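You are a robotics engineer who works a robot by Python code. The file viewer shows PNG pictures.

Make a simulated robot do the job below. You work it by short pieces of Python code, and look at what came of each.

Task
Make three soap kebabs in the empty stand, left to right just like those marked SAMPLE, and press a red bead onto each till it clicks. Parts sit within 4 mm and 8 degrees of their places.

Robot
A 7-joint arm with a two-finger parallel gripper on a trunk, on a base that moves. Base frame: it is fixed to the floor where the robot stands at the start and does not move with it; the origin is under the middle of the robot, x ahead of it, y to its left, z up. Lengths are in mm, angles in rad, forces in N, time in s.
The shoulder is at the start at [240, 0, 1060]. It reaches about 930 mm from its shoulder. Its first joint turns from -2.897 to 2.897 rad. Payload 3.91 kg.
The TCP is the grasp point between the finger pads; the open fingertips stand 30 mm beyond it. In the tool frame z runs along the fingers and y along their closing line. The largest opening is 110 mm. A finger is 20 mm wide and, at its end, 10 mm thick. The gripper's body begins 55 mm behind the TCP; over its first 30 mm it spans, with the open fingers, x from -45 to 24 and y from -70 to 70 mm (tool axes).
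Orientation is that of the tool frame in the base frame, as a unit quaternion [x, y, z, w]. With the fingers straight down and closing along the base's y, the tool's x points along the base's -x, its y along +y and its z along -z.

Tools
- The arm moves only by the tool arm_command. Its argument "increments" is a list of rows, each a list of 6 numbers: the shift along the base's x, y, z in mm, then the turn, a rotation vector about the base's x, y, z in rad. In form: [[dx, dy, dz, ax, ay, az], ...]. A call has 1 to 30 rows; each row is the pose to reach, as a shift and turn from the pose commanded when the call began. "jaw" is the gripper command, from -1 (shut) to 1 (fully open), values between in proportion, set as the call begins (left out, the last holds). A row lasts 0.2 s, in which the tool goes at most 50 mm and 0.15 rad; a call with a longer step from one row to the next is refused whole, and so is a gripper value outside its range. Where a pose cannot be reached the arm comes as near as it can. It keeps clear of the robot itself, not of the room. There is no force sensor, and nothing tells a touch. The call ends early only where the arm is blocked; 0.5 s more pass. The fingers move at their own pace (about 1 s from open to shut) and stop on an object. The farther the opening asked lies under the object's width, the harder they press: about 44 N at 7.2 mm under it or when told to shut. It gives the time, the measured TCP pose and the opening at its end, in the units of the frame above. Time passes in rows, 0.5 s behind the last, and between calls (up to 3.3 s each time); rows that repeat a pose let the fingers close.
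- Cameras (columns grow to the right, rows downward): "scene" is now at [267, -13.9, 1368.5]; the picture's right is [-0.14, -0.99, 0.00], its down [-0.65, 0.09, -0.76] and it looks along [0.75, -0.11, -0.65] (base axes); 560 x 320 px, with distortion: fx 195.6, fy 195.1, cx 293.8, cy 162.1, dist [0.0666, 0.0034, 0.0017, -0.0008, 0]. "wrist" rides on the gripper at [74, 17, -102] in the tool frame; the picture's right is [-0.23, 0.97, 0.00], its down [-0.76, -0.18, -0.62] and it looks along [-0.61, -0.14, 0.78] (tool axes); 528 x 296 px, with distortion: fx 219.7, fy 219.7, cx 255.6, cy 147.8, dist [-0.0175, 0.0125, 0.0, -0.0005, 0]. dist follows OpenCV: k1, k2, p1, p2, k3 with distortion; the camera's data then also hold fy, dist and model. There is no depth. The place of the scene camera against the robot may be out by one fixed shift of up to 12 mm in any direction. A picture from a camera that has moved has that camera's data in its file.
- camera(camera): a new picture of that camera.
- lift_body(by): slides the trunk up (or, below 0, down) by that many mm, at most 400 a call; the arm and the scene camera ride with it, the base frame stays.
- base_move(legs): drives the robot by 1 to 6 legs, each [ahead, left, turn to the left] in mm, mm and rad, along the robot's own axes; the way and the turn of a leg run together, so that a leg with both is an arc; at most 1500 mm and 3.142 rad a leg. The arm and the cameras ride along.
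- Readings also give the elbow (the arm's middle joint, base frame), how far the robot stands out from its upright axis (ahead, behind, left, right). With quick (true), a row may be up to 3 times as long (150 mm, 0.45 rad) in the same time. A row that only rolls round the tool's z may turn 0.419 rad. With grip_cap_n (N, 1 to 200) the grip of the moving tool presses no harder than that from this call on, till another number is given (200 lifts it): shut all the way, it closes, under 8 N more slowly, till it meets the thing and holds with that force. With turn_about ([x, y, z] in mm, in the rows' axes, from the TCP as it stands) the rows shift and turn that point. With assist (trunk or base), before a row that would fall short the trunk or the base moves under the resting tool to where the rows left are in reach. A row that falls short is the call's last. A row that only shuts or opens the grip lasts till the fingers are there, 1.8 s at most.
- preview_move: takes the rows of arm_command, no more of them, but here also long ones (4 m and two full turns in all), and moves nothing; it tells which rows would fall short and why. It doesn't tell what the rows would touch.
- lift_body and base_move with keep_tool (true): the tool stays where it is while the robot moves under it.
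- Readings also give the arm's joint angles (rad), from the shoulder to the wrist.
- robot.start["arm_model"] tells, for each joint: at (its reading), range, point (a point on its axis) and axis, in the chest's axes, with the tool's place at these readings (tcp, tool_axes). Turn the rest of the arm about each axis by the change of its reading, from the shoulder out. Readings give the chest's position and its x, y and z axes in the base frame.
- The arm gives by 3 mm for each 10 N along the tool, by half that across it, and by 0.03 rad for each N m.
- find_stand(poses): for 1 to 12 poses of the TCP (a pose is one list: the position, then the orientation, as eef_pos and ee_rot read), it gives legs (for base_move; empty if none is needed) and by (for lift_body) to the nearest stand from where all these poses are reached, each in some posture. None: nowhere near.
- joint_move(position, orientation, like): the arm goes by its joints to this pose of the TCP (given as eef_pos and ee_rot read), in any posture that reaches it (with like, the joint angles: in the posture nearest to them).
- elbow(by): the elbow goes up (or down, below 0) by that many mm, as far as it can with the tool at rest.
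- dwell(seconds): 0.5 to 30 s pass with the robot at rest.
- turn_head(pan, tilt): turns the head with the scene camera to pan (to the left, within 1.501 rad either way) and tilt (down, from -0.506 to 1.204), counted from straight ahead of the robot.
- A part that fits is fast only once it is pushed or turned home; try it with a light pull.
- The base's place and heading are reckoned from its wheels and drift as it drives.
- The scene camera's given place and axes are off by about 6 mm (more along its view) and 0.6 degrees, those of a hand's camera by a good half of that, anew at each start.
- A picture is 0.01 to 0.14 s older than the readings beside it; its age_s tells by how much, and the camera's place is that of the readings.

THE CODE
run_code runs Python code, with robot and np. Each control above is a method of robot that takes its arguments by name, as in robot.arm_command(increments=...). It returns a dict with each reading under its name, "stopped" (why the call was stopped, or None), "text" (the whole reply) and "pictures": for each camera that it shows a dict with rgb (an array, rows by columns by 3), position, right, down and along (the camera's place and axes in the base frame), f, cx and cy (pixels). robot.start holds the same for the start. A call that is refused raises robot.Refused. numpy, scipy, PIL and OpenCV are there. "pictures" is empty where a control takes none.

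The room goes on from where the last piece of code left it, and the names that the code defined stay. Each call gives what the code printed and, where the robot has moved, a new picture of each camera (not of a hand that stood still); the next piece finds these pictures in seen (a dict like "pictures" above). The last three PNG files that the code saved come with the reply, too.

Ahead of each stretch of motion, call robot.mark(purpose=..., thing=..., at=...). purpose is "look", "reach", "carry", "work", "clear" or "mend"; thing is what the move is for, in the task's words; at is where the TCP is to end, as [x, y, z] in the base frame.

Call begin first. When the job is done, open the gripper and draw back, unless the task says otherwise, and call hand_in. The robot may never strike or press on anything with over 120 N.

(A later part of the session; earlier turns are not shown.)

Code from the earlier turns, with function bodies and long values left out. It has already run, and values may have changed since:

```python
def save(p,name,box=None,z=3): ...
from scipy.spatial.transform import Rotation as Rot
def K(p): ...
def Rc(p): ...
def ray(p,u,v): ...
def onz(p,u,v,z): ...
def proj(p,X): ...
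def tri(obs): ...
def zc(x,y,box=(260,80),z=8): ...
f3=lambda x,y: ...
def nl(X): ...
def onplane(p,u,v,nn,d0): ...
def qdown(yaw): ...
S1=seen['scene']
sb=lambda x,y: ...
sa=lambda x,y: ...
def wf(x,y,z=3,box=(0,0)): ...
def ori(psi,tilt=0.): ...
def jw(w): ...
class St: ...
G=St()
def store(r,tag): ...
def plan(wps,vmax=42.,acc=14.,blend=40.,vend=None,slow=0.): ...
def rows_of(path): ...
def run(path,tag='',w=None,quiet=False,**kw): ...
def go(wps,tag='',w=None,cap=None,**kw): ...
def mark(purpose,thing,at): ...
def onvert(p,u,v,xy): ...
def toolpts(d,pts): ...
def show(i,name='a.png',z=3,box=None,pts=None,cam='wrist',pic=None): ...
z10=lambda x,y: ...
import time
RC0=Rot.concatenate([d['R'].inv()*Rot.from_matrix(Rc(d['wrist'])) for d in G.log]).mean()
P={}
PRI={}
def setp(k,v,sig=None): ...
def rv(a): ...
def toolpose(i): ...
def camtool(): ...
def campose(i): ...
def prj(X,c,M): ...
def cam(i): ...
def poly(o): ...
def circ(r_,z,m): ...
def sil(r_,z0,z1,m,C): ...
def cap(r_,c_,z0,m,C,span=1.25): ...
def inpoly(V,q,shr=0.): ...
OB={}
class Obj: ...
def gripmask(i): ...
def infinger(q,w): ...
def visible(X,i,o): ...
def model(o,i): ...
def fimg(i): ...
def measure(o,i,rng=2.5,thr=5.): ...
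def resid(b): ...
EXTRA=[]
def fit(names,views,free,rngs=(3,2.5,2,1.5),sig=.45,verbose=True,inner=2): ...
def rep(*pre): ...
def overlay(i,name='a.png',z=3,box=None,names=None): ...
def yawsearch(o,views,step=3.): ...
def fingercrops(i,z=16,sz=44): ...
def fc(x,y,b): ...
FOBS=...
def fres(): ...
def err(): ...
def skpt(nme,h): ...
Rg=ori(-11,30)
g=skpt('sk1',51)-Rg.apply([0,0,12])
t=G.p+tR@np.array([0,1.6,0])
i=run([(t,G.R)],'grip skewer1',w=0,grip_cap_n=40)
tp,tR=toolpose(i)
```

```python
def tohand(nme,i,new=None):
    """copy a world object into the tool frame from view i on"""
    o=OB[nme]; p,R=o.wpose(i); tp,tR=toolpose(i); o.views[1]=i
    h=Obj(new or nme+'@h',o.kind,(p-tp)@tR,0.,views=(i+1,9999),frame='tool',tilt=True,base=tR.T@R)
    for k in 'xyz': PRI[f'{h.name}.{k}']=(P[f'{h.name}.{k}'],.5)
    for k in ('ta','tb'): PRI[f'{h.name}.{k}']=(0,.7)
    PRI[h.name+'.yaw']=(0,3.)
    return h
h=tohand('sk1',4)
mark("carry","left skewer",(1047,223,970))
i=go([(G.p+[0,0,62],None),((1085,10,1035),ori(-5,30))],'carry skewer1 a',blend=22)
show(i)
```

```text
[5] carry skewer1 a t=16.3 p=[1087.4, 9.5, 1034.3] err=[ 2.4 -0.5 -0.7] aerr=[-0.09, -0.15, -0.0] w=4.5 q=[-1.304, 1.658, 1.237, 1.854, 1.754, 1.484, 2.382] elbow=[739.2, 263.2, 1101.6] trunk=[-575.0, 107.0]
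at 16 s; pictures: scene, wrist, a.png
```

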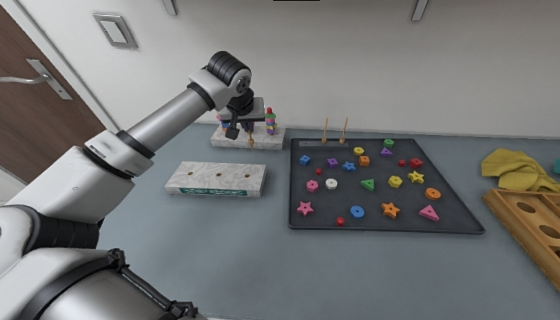

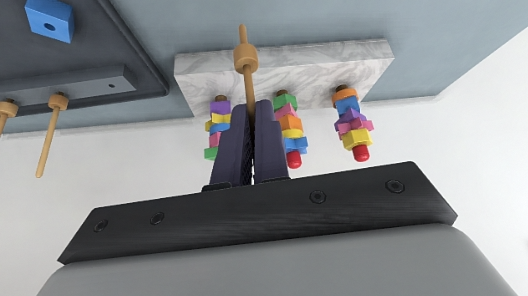

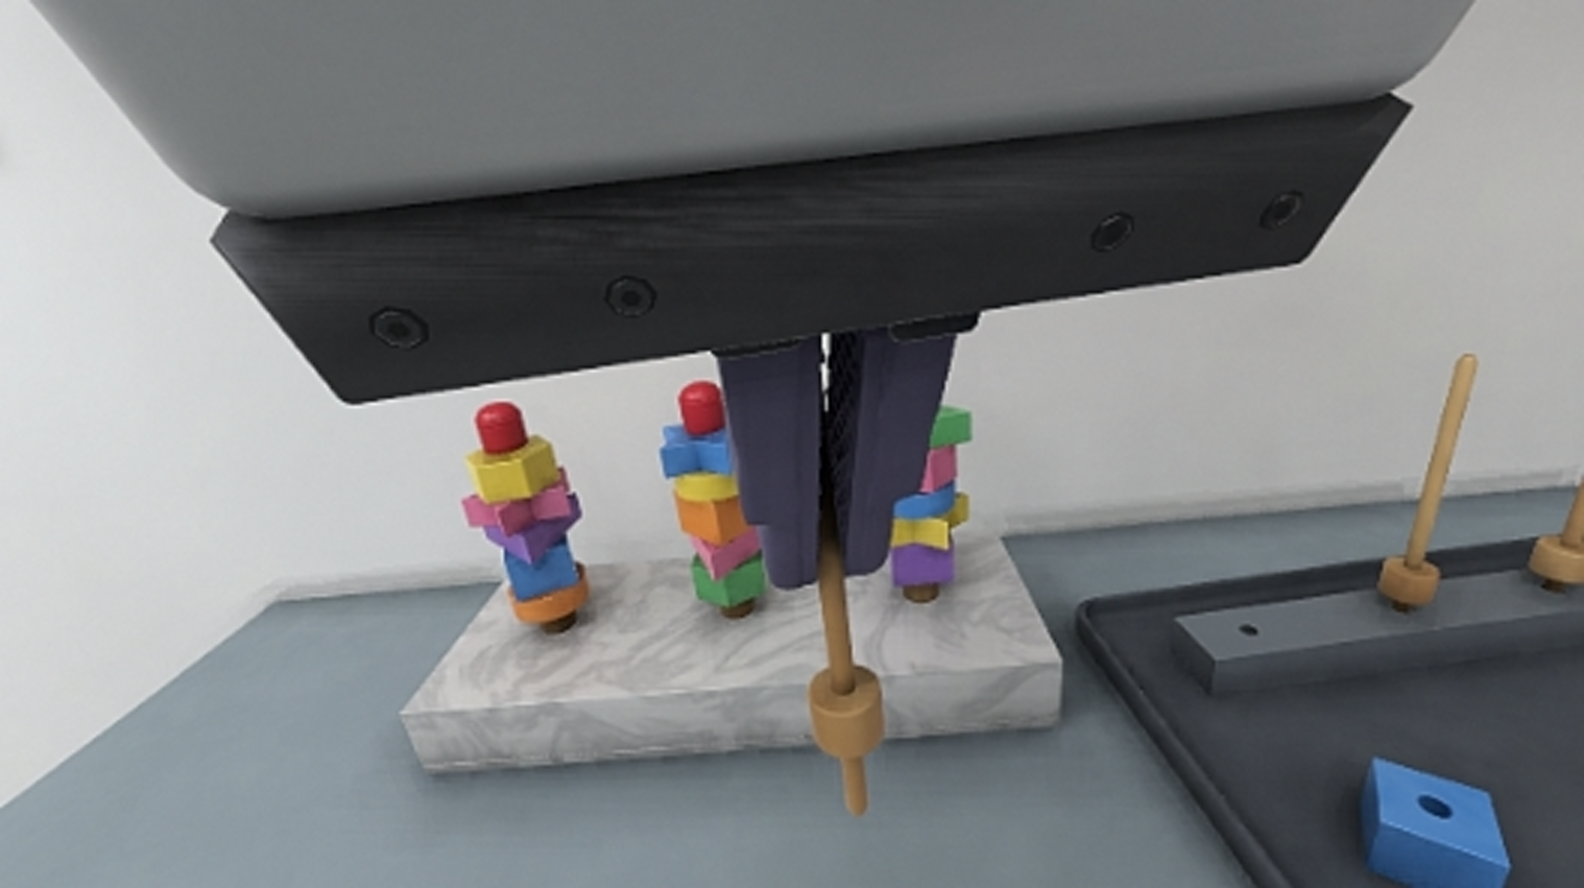

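```python
# pose estimate: mean of the TCP reading and the camera's given place
HE_NOM=np.array([73.6,17.8,-102.])
def toolpose(i):
    d=G.log[i]
    if 'pm' not in d:
        d['Rm']=Rot.concatenate([d['R'],Rot.from_matrix(Rc(d['wrist']))*RC0.inv()]).mean().as_matrix()
        d['pm']=(d['p']+d['wrist']['position']-d['Rm']@HE_NOM)/2
        for k in 'xyz': setp(f'v{i}.{k}',0,0.55)
        for k in 'abc': setp(f'v{i}.{k}',0,0.1)
    return d['pm']+[P[f'v{i}.{k}'] for k in 'xyz'], rv([P[f'v{i}.{k}'] for k in 'abc'])@d['Rm']
for j,d in enumerate(G.log):
    toolpose(j); print(j,d['R'].inv().apply(d['wrist']['position']-d['p']),d['pm']-d['cp'])
SAM={'L':['orange disc','blue cube','purple tri','pink star','yellow hex'],'M':['green hex','pink tri','orange cube','yellow disc','blue star'],'R':['purple cube','yellow star','blue disc','pink hex','green tri']}
XR,e=tri([(cam(2),*wf(437,700)),(cam(5),*wf(921,588)),(cam(3),*wf(330,708))]);print(XR,e)
XM,e=tri([(cam(2),*wf(172,742)),(cam(5),*wf(737,605))]);print(XM,e)
c1=tri([(cam(2),*wf(538,815)),(cam(5),*wf(1061,660))]);print(c1)
zt=c1[0][2]; cs=[onz(cam(5),*wf(*q),zt) for q in [(1061,660),(402,713),(1000,537)]]; print(cs, onvert(cam(5),*wf(1058,722),cs[0]))
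print([onz(cam(5),*wf(*q),zt+4) for q in [(560,620),(737,605),(921,590)]])
show(5,'a.png',z=9,box=(140,120,270,220))
```

```text
0 [  72.75   18.08 -101.  ] [ 0.46  0.03 -0.5 ]
1 [  73.68   19.51 -102.86] [ 1.15  1.25 -1.38]
2 [  73.02   18.31 -102.01] [-0.02  0.79 -0.76]
3 [  73.54   19.62 -102.09] [ 0.34 -0.54 -0.45]
4 [  75.23   17.8  -101.12] [ 0.37 -0.74 -0.93]
5 [  73.28   17.54 -103.33] [ 2.2  -0.47 -0.1 ]
[1219.92  -66.72  900.71] [0.1, 0.2, 0.1]
[1244.6    19.45  901.03] [0.1, 0.1]
(array([1155.76,  -99.26,  896.19]), [0.1, 0.1])
[array([1155.92,  -99.32,  896.19]), array([1235.21,  168.16,  896.19]), array([1252.02, -128.71,  896.19])] [1155.99  -99.23  863.05]
[array([1270.88,  104.41,  900.19]), array([1245.69,   19.37,  900.19]), array([1219.48,  -66.45,  900.19])]
at 16 s; pictures: a.png
```

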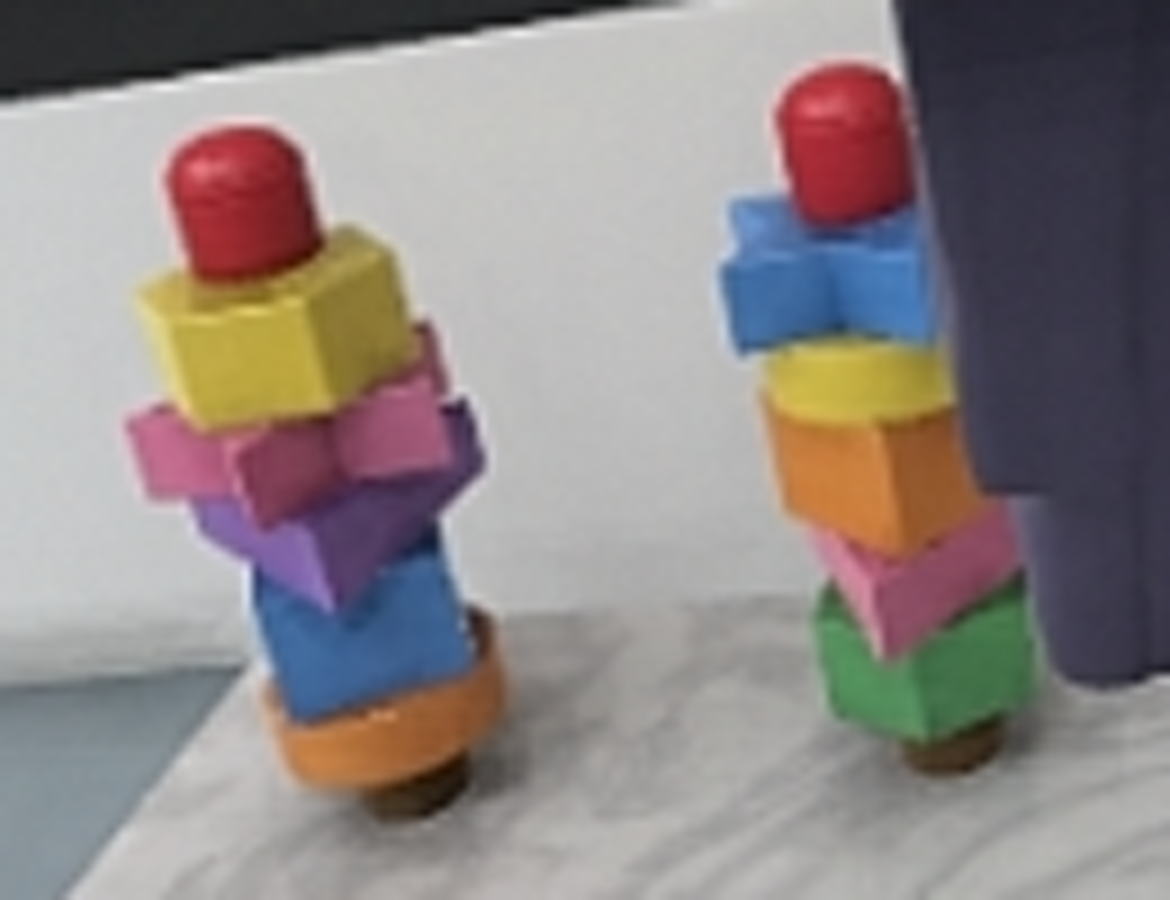

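```python
setp('samp.z',908.3,3); setp('sb.z',0,5.)
for s_,xy in {'R':(1221,-66.7),'M':(1246,19.5),'L':(1272,105)}.items():
    setp(f'S{s_}.x',xy[0],5);setp(f'S{s_}.y',xy[1],5); zf=['samp.z']
    for nme in SAM[s_]:
        k=nme.split()[1]; Obj(f'S {nme}',k,(0,0,0),zf=list(zf),xyf=f'S{s_}',hole=False); zf.append(k+'.h')
    Obj(f'S bead{s_}','bead',(0,0,0),zf=list(zf)+['sb.z'],xyf=f'S{s_}')
o=Obj('sstand','box',((1155.9+1235.2)/2+48,(168.2-99.3)/2-14.3,862.5),yaw=-16.5,zf=['table.z']); setp('table.z',862.5,5)
setp('sstand.w',100,5);setp('sstand.l',280,5);setp('sstand.h',34,3)
P['cube.h']=22;P['disc.h']=12;P['hex.h']=18;P['tri.h']=14;P['star.h']=14;P['sb.z']=1;P['sk.low']=27
VS={'R':[2,3],'M':[1,2,5],'L':[5]}
for s_ in 'RML':
    for nme in SAM[s_]:
        if not nme.endswith('disc'): print(nme,yawsearch(OB['S '+nme],VS[s_],4.))
overlay(5,'a.png',z=6,box=(120,110,370,280)); overlay(2,'b.png',z=8,box=(0,120,175,270))
```

```text
purple cube (117.80970334231641, np.float64(28.0))
yellow star (96.12673384209657, np.float64(44.0))
pink hex (127.12526738537757, np.float64(0.0))
green tri (101.56932432919561, np.float64(108.0))
green hex (176.56711858340847, np.float64(44.0))
pink tri (167.0030825784516, np.float64(40.0))
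orange cube (183.22935517969913, np.float64(80.0))
blue star (232.55835509688904, np.float64(48.0))
blue cube (72.59813247821954, np.float64(52.0))
purple tri (59.78011206204055, np.float64(64.0))
pink star (94.47090812969246, np.float64(24.0))
yellow hex (75.86004705449707, np.float64(20.0))
at 16 s; pictures: a.png, b.png
```

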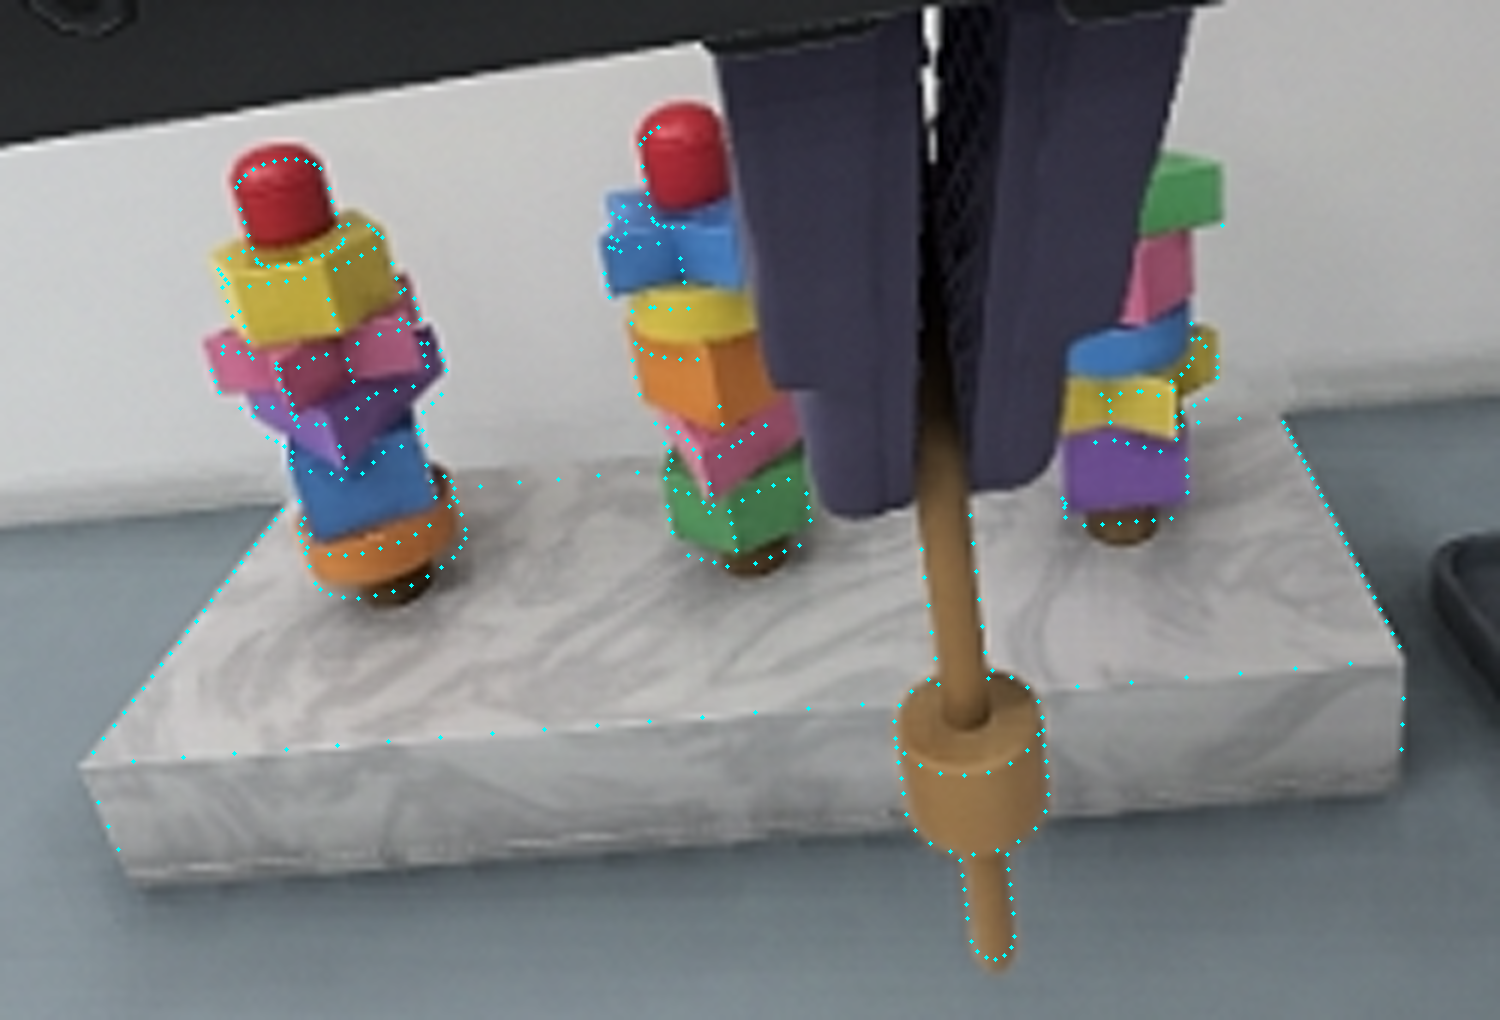

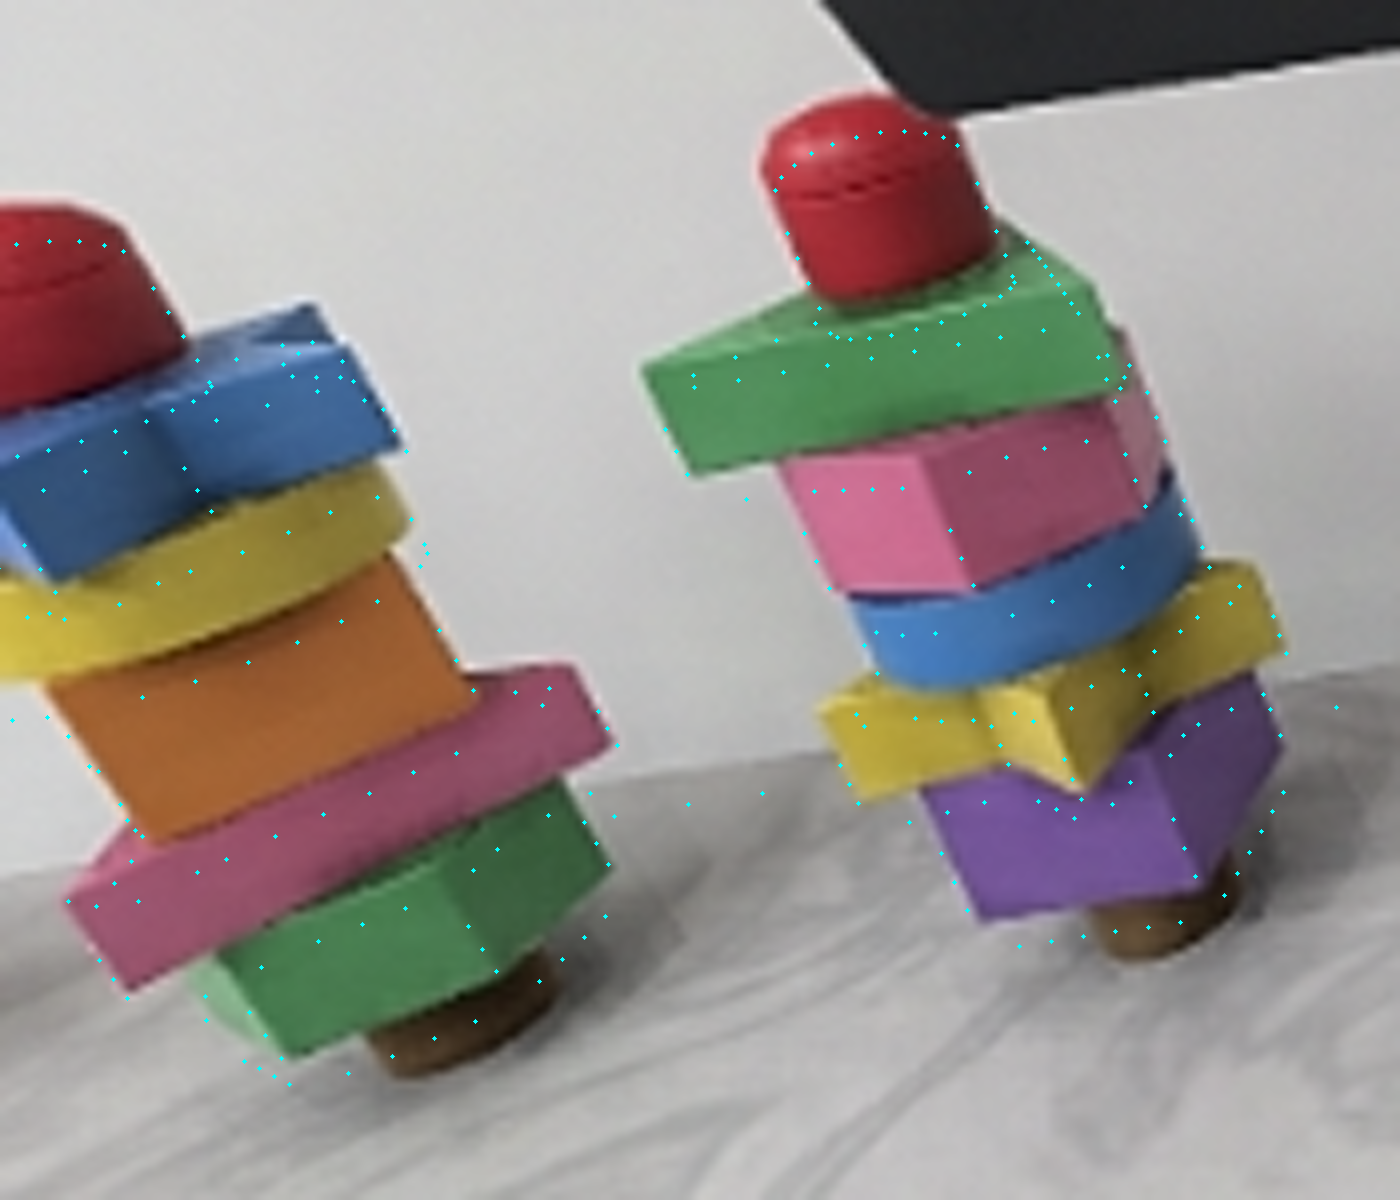

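```python
setp('samp.z',912.2,3); P['sb.z']=1.5; P['sk.low']=29
for s_ in 'RML':
    for nme in SAM[s_]:
        if not nme.endswith('disc'): yawsearch(OB['S '+nme],VS[s_],4.)
t0=time.time()
fit(list(OB),range(6),lambda k:True,rngs=(3,2,1.5))
print(time.time()-t0)
rep('he.','cube','disc','hex','star','tri','hole','sk','bead.','tray'); rep('S','s'+'a','sst','sb','table'); rep('v')
overlay(5,'a.png',z=6,box=(120,110,370,280)); overlay(2,'b.png',z=8,box=(0,120,175,270))
```

```text
blocks 113 pts 4021 med|r| 0.141 rms 0.337
15.802026987075806
tray.z=864.58±0.69; cube.R=19.49±0.07; cube.h=22.24±0.12; hole.r=3.48±0.07; he.x=76.71±0.39; he.y=19.98±0.26; he.z=-105.31±0.73; he.a=-0.32±0.08; he.b=-0.17±0.08; he.c=-0.39±0.06; he.f=219.73±0.25; he.cx=255.49±0.24; he.cy=147.67±0.26; he.gap=1.27±0.22; he.fw=9.88±0.12; he.fz=29.91±0.37; star.R=24.63±0.08; star.r=13.40±0.11; star.h=13.69±0.10; hex.R=18.77±0.07; hex.h=18.22±0.11; tri.R=25.55±0.08; tri.h=13.81±0.11; disc.R=17.85±0.06; disc.h=11.98±0.10; sk1.x=1151.63±0.76; sk1.y=-191.40±0.37; sk0.z=906.16±0.66; sk1.ta=0.23±0.14; sk1.tb=-0.01±0.40; sk.r=2.95±0.02; sk.L=95.08±0.31; sk.tip=4.50±0.79; sk.cr=8.99±0.04; sk.ch=12.35±0.13; sk.low=29.24±1.37; sk.ltip=4.78±3.61; sk2.x=1137.32±0.74; sk2.y=-260.13±0.44; sk2.ta=0.13±0.24; sk2.tb=-0.09±0.23; sk3.x=1123.03±0.74; sk3.y=-328.62±0.54; sk3.ta=0.29±0.31; sk3.tb=0.06±0.19; bead.R=9.29±0.06; bead.h=13.80±0.36; bead.d=6.29±0.43; sk1@h.x=26.26±0.28; sk1@h.y=0.09±0.15; sk1@h.z=56.22±0.47; sk1@h.ta=0.19±0.31; sk1@h.tb=-0.08±0.61
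SR.x=1221.42±0.80; SR.y=-66.58±0.39; samp.z=911.85±0.64; S purple cube.yaw=28.27±0.45; S yellow star.yaw=44.51±0.26; S pink hex.yaw=-0.78±0.39; S green tri.yaw=114.17±0.34; sb.z=1.71±0.11; SM.x=1246.84±0.89; SM.y=19.67±0.45; S green hex.yaw=43.11±0.63; S pink tri.yaw=38.68±0.51; S orange cube.yaw=78.51±0.65; S blue star.yaw=47.70±0.44; SL.x=1272.53±1.05; SL.y=106.08±0.58; S blue cube.yaw=54.02±1.20; S purple tri.yaw=63.62±0.75; S pink star.yaw=23.33±0.77; S yellow hex.yaw=23.17±1.12; sstand.x=1243.36±1.03; sstand.y=20.93±0.50; table.z=862.95±2.62; sstand.yaw=-16.45±0.12; sstand.w=102.78±0.94; sstand.l=279.88±0.64; sstand.h=34.16±2.58
v1.x=0.54±0.33; v1.y=-0.20±0.34; v1.z=0.46±0.33; v1.a=-0.02±0.06; v1.b=-0.04±0.07; v1.c=-0.07±0.05; v5.x=-0.25±0.39; v5.y=0.28±0.40; v5.z=0.27±0.33; v5.a=-0.02±0.06; v5.b=-0.01±0.08; v5.c=0.04±0.06; v0.x=0.10±0.49; v0.y=-0.02±0.50; v0.z=0.00±0.50; v0.a=-0.01±0.08; v0.b=0.02±0.07; v0.c=-0.01±0.05; v2.x=0.35±0.27; v2.y=0.04±0.27; v2.z=-0.78±0.27; v2.a=0.03±0.05; v2.b=0.02±0.07; v2.c=-0.02±0.05; v3.x=-0.50±0.29; v3.y=-0.06±0.28; v3.z=-0.23±0.28; v3.a=0.05±0.05; v3.b=0.02±0.07; v3.c=-0.03±0.05; v4.x=-0.24±0.29; v4.y=-0.04±0.29; v4.z=0.27±0.28; v4.a=0.04±0.05; v4.b=-0.03±0.07; v4.c=0.02±0.05
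at 16 s; pictures: a.png, b.png
```

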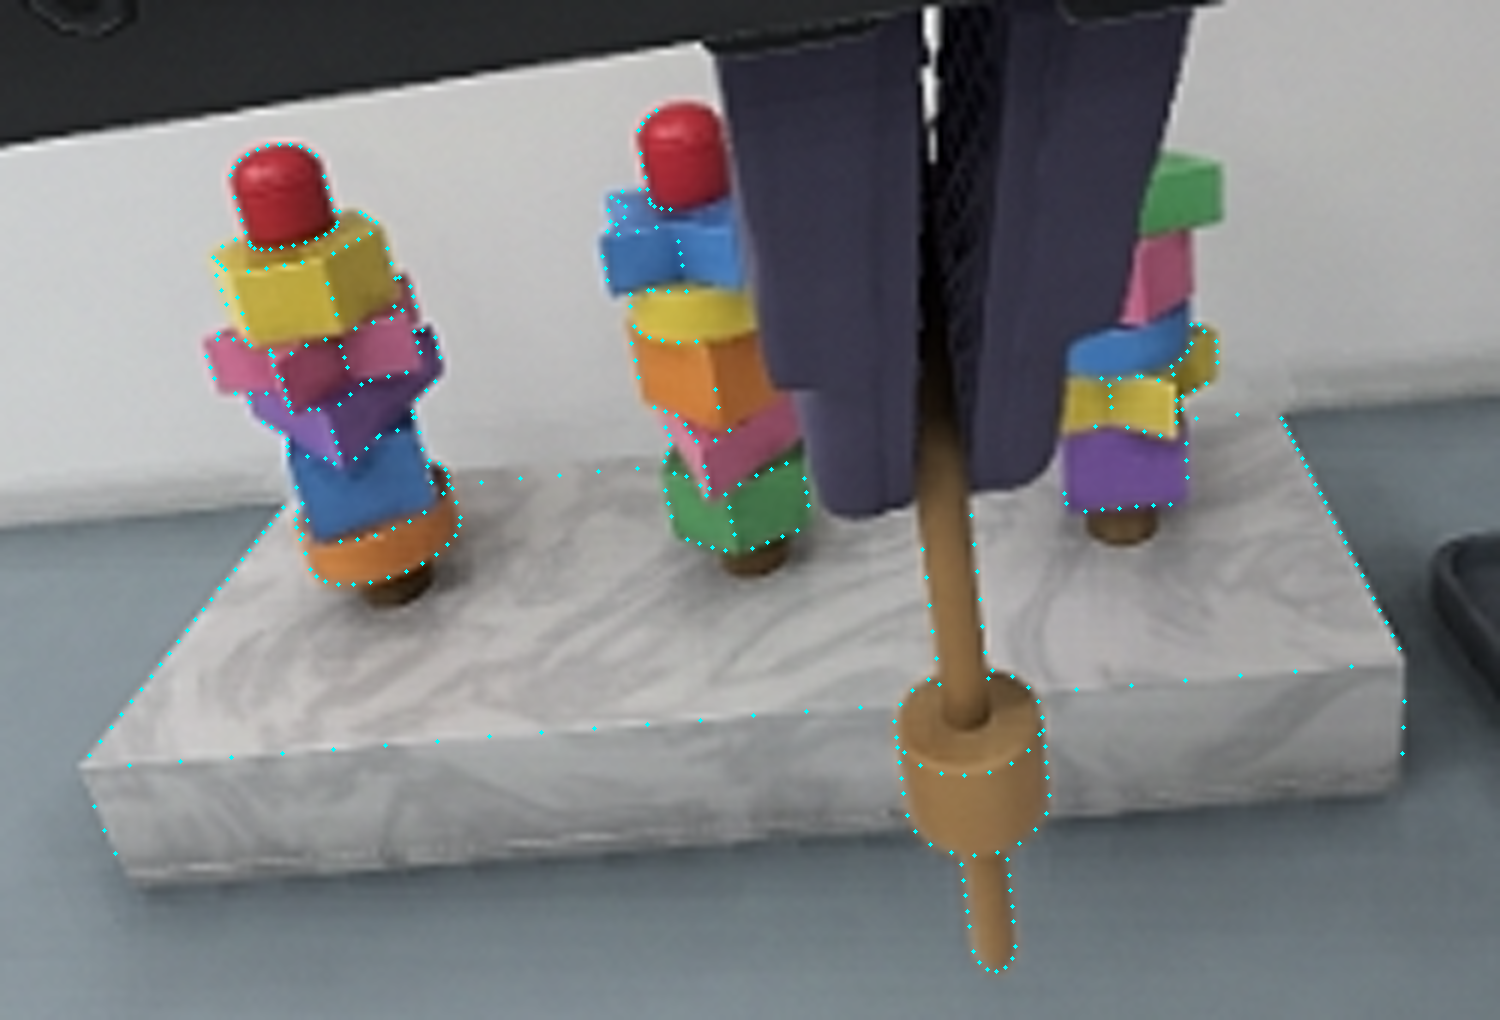

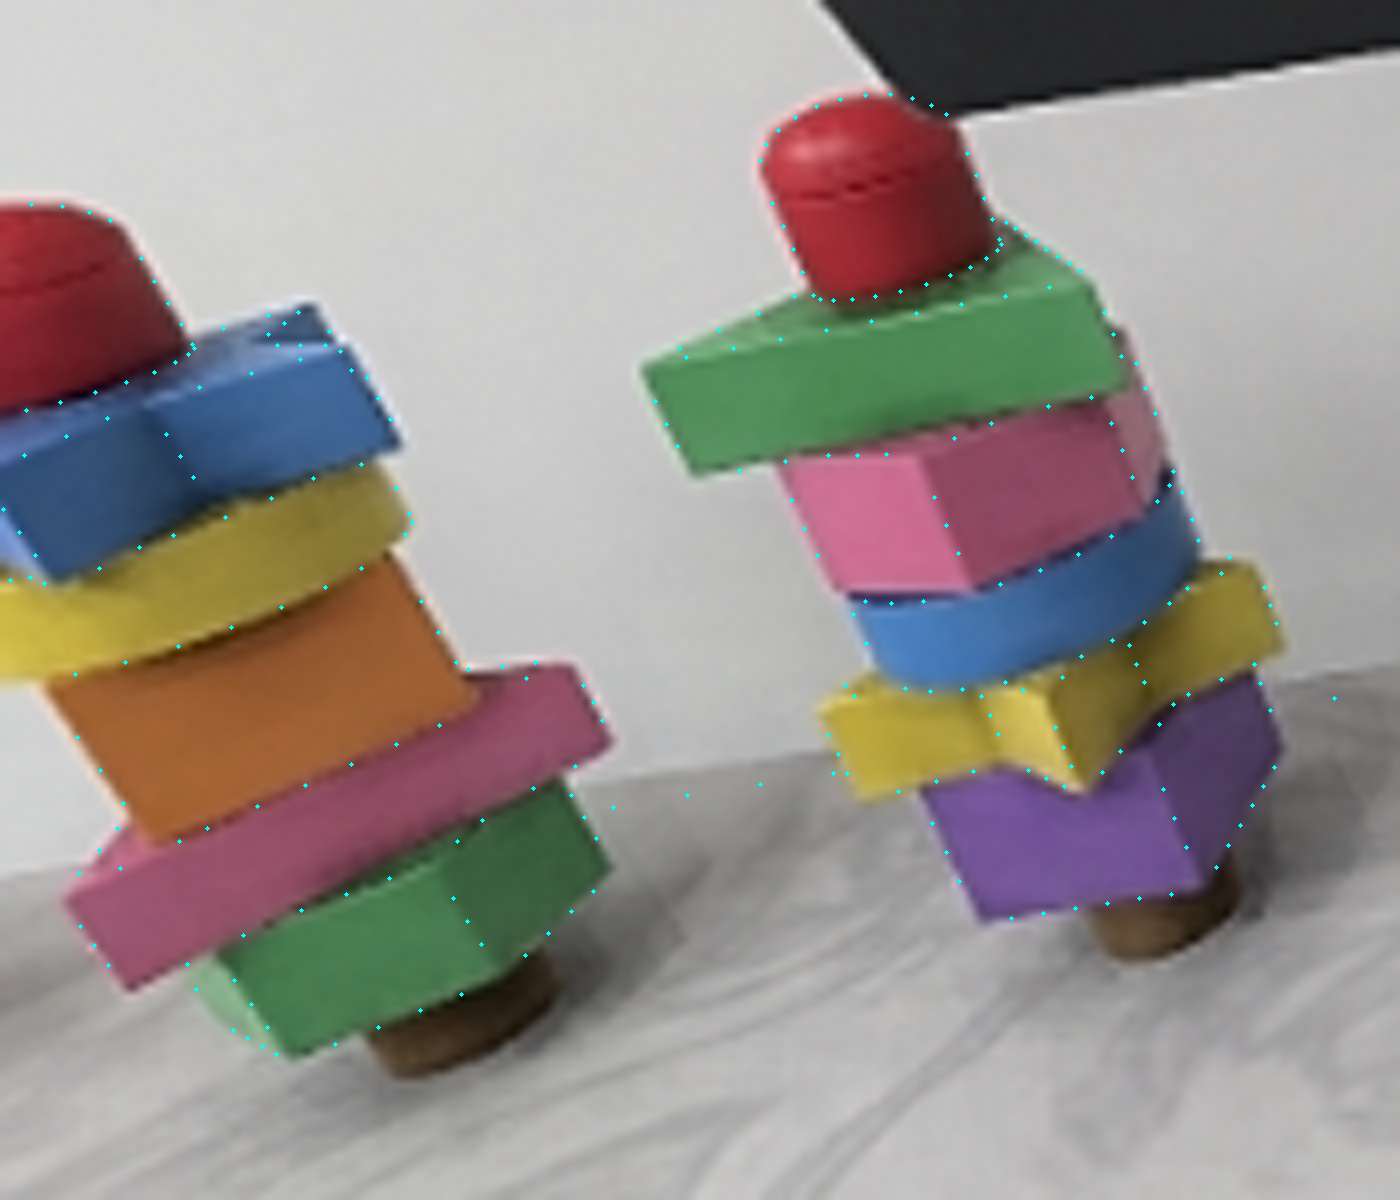

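```python
print('wall',[nl(onz(cam(5),*wf(*q),863)) for q in [(290,600),(480,586),(1020,535),(1300,512)]])
print('stand back',[nl(onz(cam(5),*wf(*q),897)) for q in [(600,563),(680,559),(1000,537)]], 'front',nl(onz(cam(5),*wf(1061,660),897)))
print('sockets',[onz(S1,*sa(*q),897) for q in [(355,788),(657,744),(933,705)]])
mark("carry","left skewer",(1047,223,970))
i=go([((1015,200,1022),ori(0,30))],'carry skewer1 b')
show(i)
```

```text
wall [array([1305.14,  673.28,  863.  ]), array([1299.  ,  538.18,  863.  ]), array([1295.89,  180.87,  863.  ]), array([1289.54,    5.53,  863.  ])]
stand back [array([1254.78,  436.2 ,  897.  ]), array([1250.39,  388.53,  897.  ]), array([1239.72,  209.25,  897.  ])] front [1139.73  211.87  897.  ]
sockets [array([1055.34,  225.26,  897.  ]), array([1031.86,  135.68,  897.  ]), array([1008.25,   46.45,  897.  ])]
[6] carry skewer1 b t=18.2 p=[1016.8, 198.8, 1022.4] err=[ 1.8 -1.2  0.4] aerr=[-0.33, -0.02, -0.09] w=4.5 q=[-1.726, 1.541, 1.183, 1.916, 1.7, 1.477, 2.679] elbow=[604.1, 331.1, 1065.1] trunk=[-575.0, 107.0]
at 18 s; pictures: scene, wrist, a.png
```

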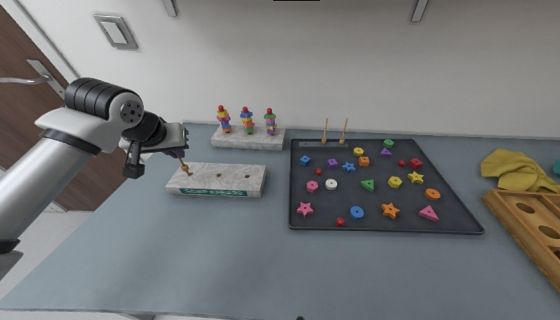

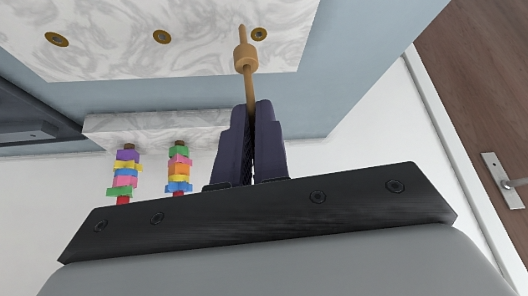

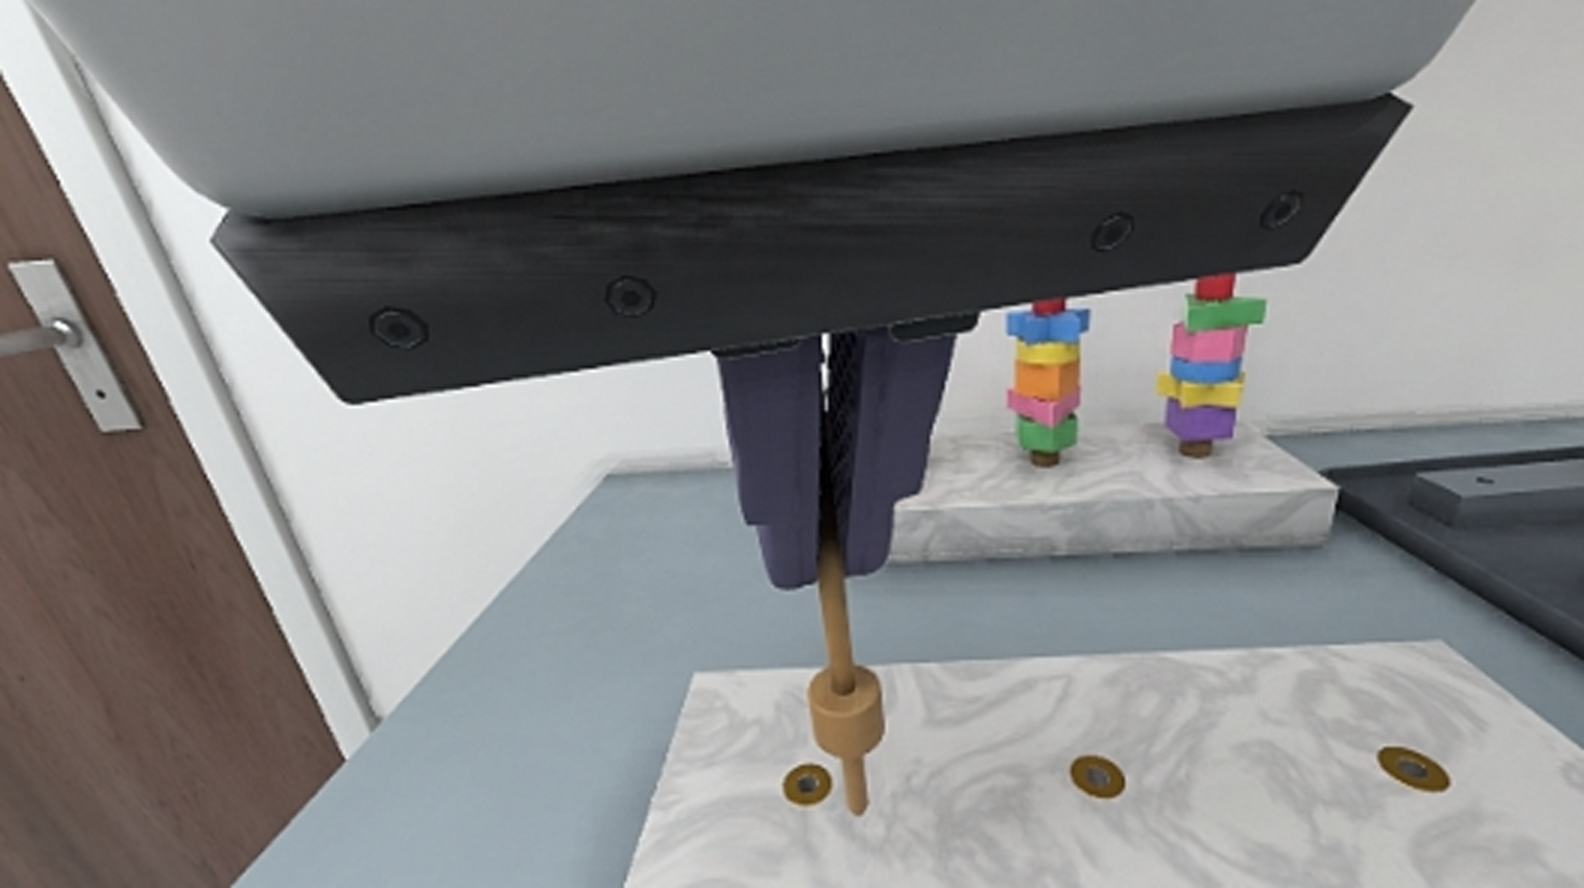

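```python
setp('st.z',897.2,5); P['sstand.w']=110; P['sstand.x']=1246.8;P['sstand.y']=19.7
SK=[onz(cam(6),*wf(*q),897.2) for q in [(807,784),(1098,776),(1413,769)]]; print(SK,np.linalg.norm(np.diff(SK,axis=0),axis=1))
for nme,X in zip('LMR',SK): Obj('sock'+nme,'sock',X,zf=['st.z'])
d_=SK[0]-SK[2]; yw=np.degrees(np.arctan2(-d_[0],d_[1]))
Obj('stand','box',(*SK[1][:2],863),yaw=yw,zf=['table.z']); setp('stand.w',110,1);setp('stand.l',280,1);setp('stand.h',34,2)
def sres():
    a,b,c=[np.array([P[f'sock{k}.x'],P[f'sock{k}.y']]) for k in 'LMR']
    return np.r_[(np.linalg.norm(a-c)-180)/.2,((a+c)/2-b)/.1,(P['st.z']-P['table.z']-P['stand.h'])/.5,(P['stand.h']-P['sstand.h'])/.3]
EXTRA.append((sres,[f'sock{k}.{a}' for k in 'LMR' for a in 'xy']+['st.z','table.z','stand.h','sstand.h']))
P['sock.R']=8.5
t0=time.time()
fit(list(OB),range(7),lambda k:True,rngs=(3,2,1.5))
rep('he.','sk.','sk1@','sock','st','sst','table','samp','v6')
overlay(6,'a.png'); show(6,'b.png',z=14,box=(250,215,390,285))
```

```text
[array([1053.26,  209.03,  897.2 ]), array([1030.24,  121.54,  897.2 ]), array([1007.09,   34.62,  897.2 ])] [90.47 89.95]
blocks 132 pts 4571 med|r| 0.138 rms 0.324
he.x=76.85±0.37; he.y=19.88±0.24; he.z=-105.40±0.66; he.a=-0.34±0.07; he.b=-0.14±0.07; he.c=-0.40±0.05; he.f=219.78±0.24; he.cx=255.43±0.22; he.cy=147.62±0.25; he.gap=1.28±0.21; he.fw=9.88±0.12; he.fz=29.87±0.37; star.R=24.61±0.08; star.r=13.38±0.11; star.h=13.69±0.10; sk.r=2.94±0.02; sk.L=94.96±0.30; sk.tip=4.46±0.79; sk.cr=8.97±0.04; sk.ch=12.36±0.13; sk.low=29.56±0.87; sk.ltip=6.29±2.66; sk1@h.x=26.23±0.27; sk1@h.y=0.02±0.14; sk1@h.z=56.30±0.46; sk1@h.ta=0.08±0.26; sk1@h.tb=-0.01±0.57; samp.z=912.13±0.56; v6.x=0.23±0.46; v6.y=0.34±0.43; v6.z=0.04±0.39; v6.a=0.05±0.07; v6.b=-0.06±0.08; v6.c=0.03±0.08; sstand.x=1246.27±0.84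; sstand.y=19.78±0.43; table.z=863.37±1.66; sstand.yaw=-16.39±0.11; sstand.w=109.89±0.46; sstand.l=279.51±0.54; sstand.h=34.03±1.59; sockL.x=1053.54±0.80; sockL.y=209.49±0.45; st.z=897.59±0.62; sock.R=7.82±0.08; sock.r=3.50±10.00; sockM.x=1030.61±0.71; sockM.y=122.45±0.46; sockR.x=1007.68±0.68; sockR.y=35.42±0.49; stand.x=1030.33±0.82; stand.y=122.66±0.40; stand.yaw=-14.79±0.16; stand.w=109.85±0.60; stand.l=279.59±0.45; stand.h=34.13±1.58
at 18 s; pictures: a.png, b.png
```

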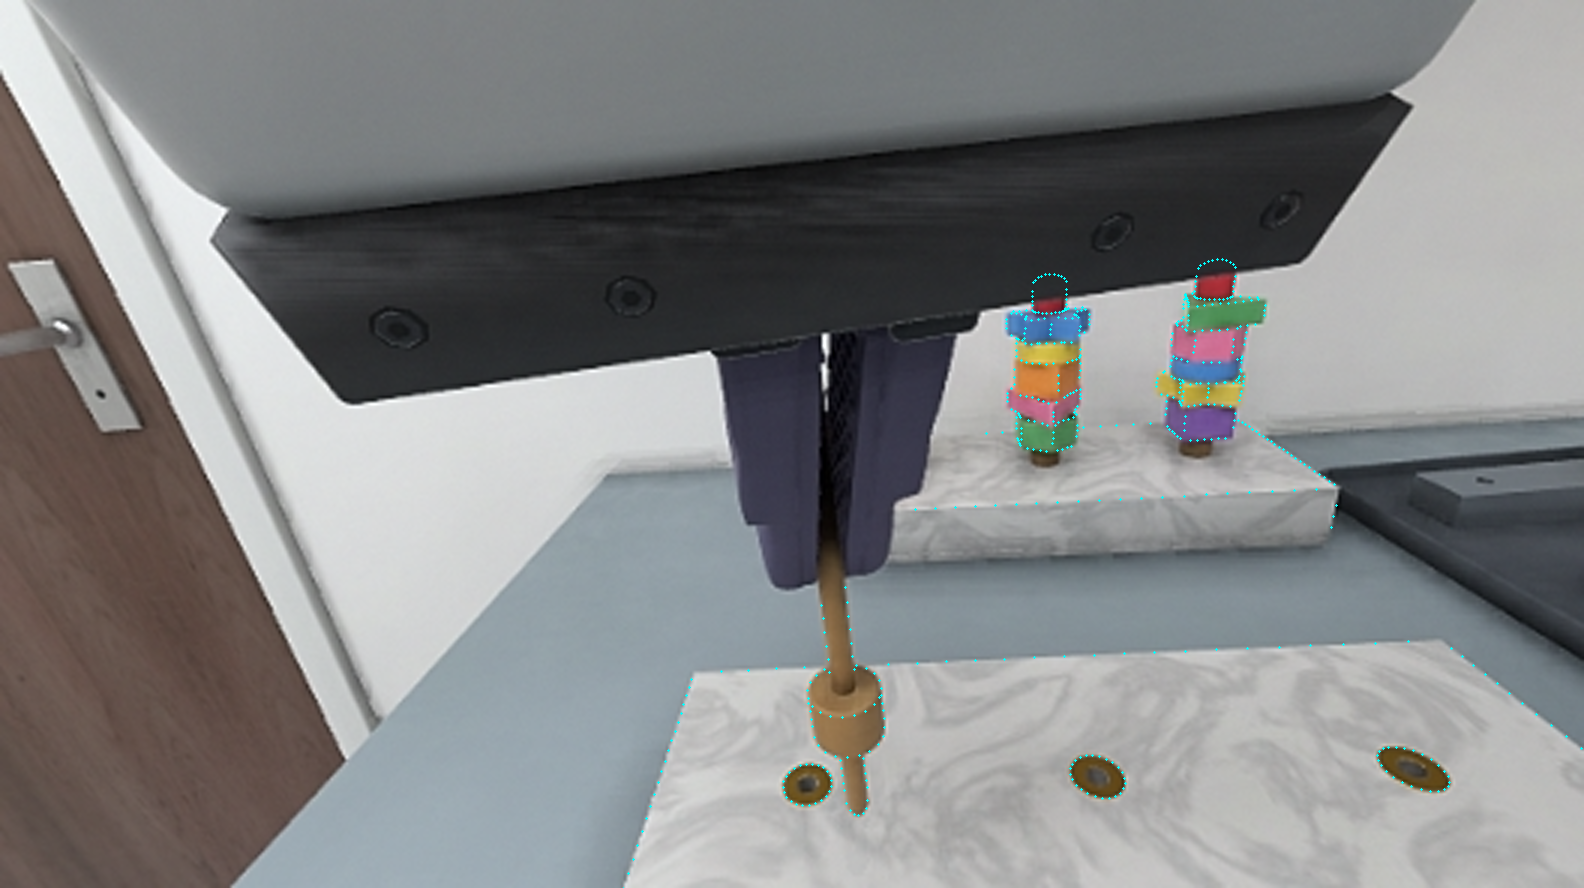

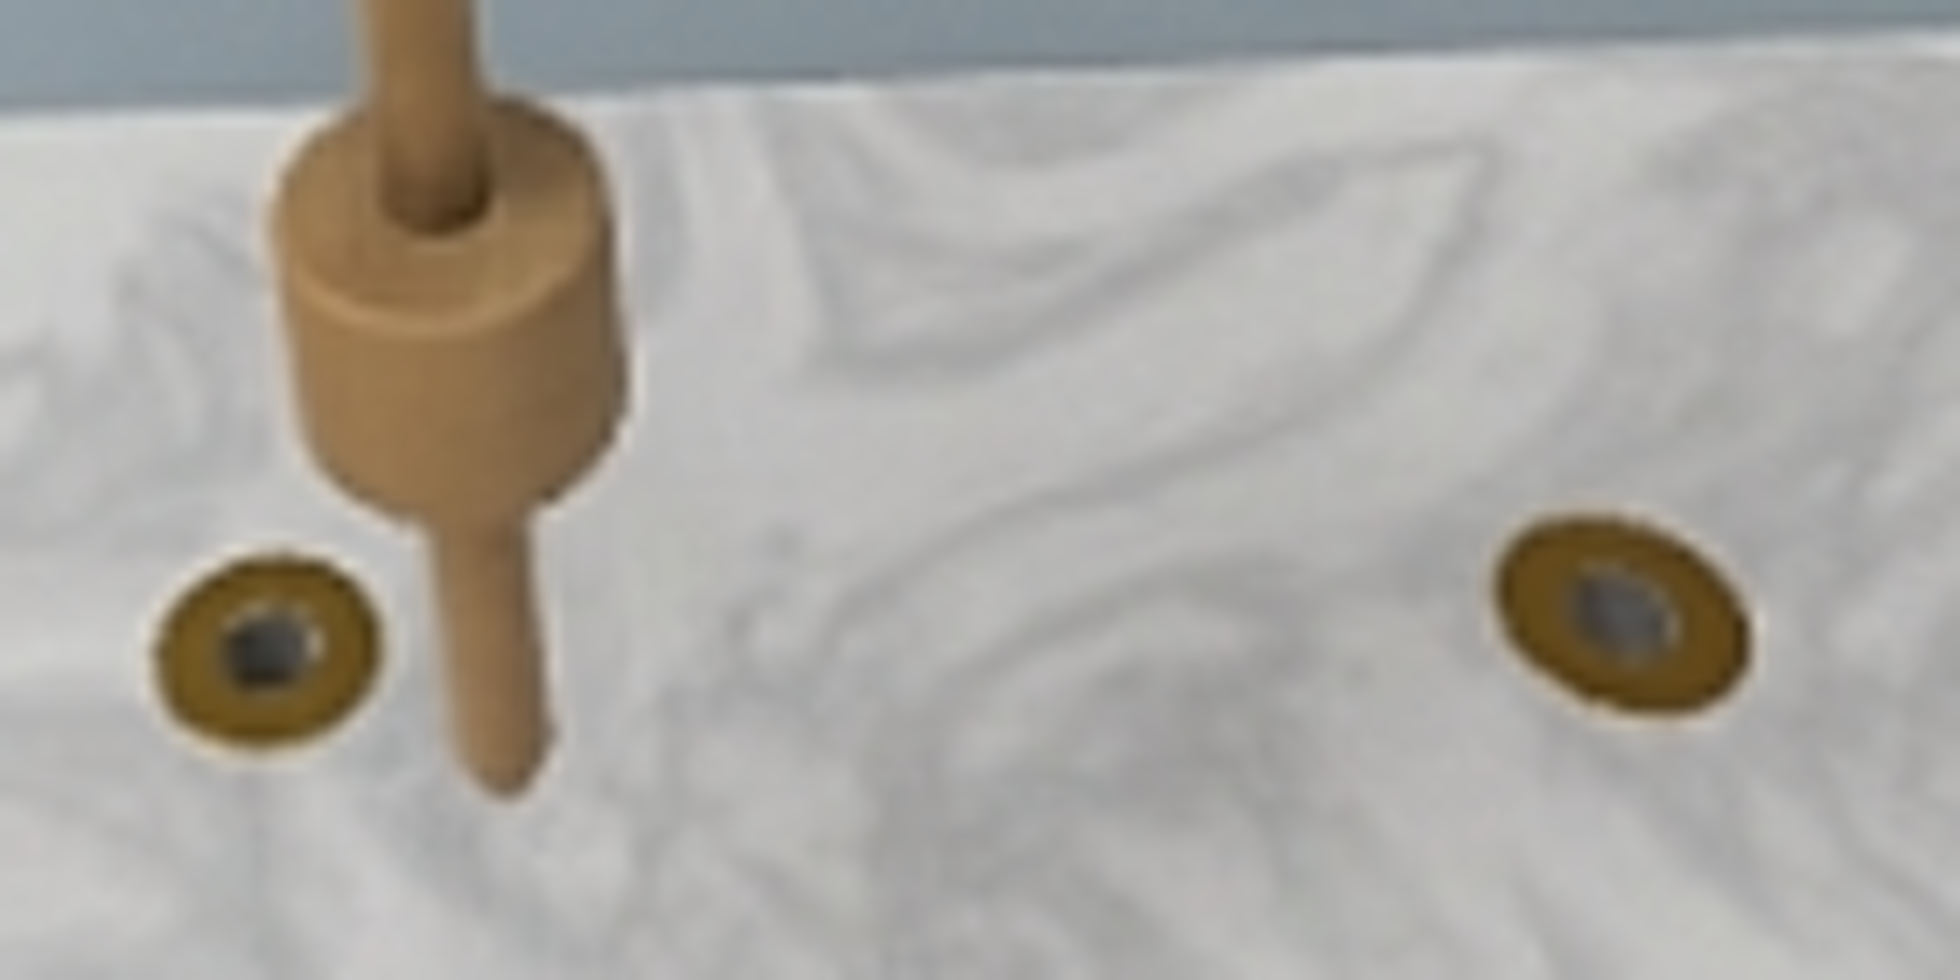

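```python
def truepose(i=-1):
    i=i%len(G.log); p,R=toolpose(i); return p,Rot.from_matrix(R)
def cmd_for(p,R,gain=1.):
    """command that should give true pose (p,R), allowing for the last seen following error"""
    d=G.log[-1]; tp,tR=truepose(); e=tp-d['cp']; ea=(tR*d['cR'].inv()).as_rotvec()
    return p-gain*e, Rot.from_rotvec(-gain*ea)*R
def upright(h,R,axis=(0,0,1)):
    _,Ro=OB[h].pose(); a=R.apply(Ro[:,2]); ax=np.array(axis,float); return Rot.from_rotvec(np.cross(a,ax))*R
def held_to(h,loc,target,R):
    p,Ro=OB[h].pose(); return np.array(target,float)-R.apply(p+Ro@np.array(loc,float))
def heldpt(h,loc,i=-1):
    p,R=OB[h].wpose(i%len(G.log)); return p+R@np.array(loc,float)
def sock(k): return OB['sock'+k].pose()[0]
foot=lambda:(0,0,-P['sk.ch']-P['sk.low'])
def refit(i,extra=(),rngs=(3,2,1.5),names=None,views=None,verbose=True):
    return fit(names or [k for k,o in OB.items() if o.on(i)],views or [i],lambda k:k.startswith((f'v{i}.',)+tuple(extra)),rngs=rngs,verbose=verbose)
Rt=upright('sk1@h',ori(0,30)); t=held_to('sk1@h',foot(),sock('L')+[0,0,7],Rt)
mark("carry","left skewer",t-[0,0,35])
i=go([cmd_for(t,Rt)],'above socket L',vmax=25,acc=10)
refit(i); rep('v')
print('foot - socket',heldpt('sk1@h',foot())-sock('L'),'axis',OB['sk1@h'].wpose(i)[1][:,2]*57.3)
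overlay(i,'a.png'); overlay(i,'b.png',z=12,box=(245,205,335,296))
```

```text
[7] above socket L t=19.5 p=[1048.2, 209.1, 1007.7] err=[ 1.8 -0.6  0.1] aerr=[0.06, 0.11, -0.04] w=4.5 q=[-1.667, 1.538, 1.223, 1.819, 1.742, 1.438, 2.721] elbow=[624.4, 323.7, 1061.2] trunk=[-575.0, 107.0]
blocks 16 pts 410 med|r| 0.133 rms 0.316
v7.x=-0.08±0.17; v7.y=-0.35±0.14; v7.z=0.69±0.18; v7.a=-0.08±0.05; v7.b=-0.07±0.05; v7.c=-0.02±0.03
foot - socket [-0.17  0.06  6.51] axis [ 0.06 -0.23 57.3 ]
at 19 s; pictures: scene, wrist, a.png, b.png
```

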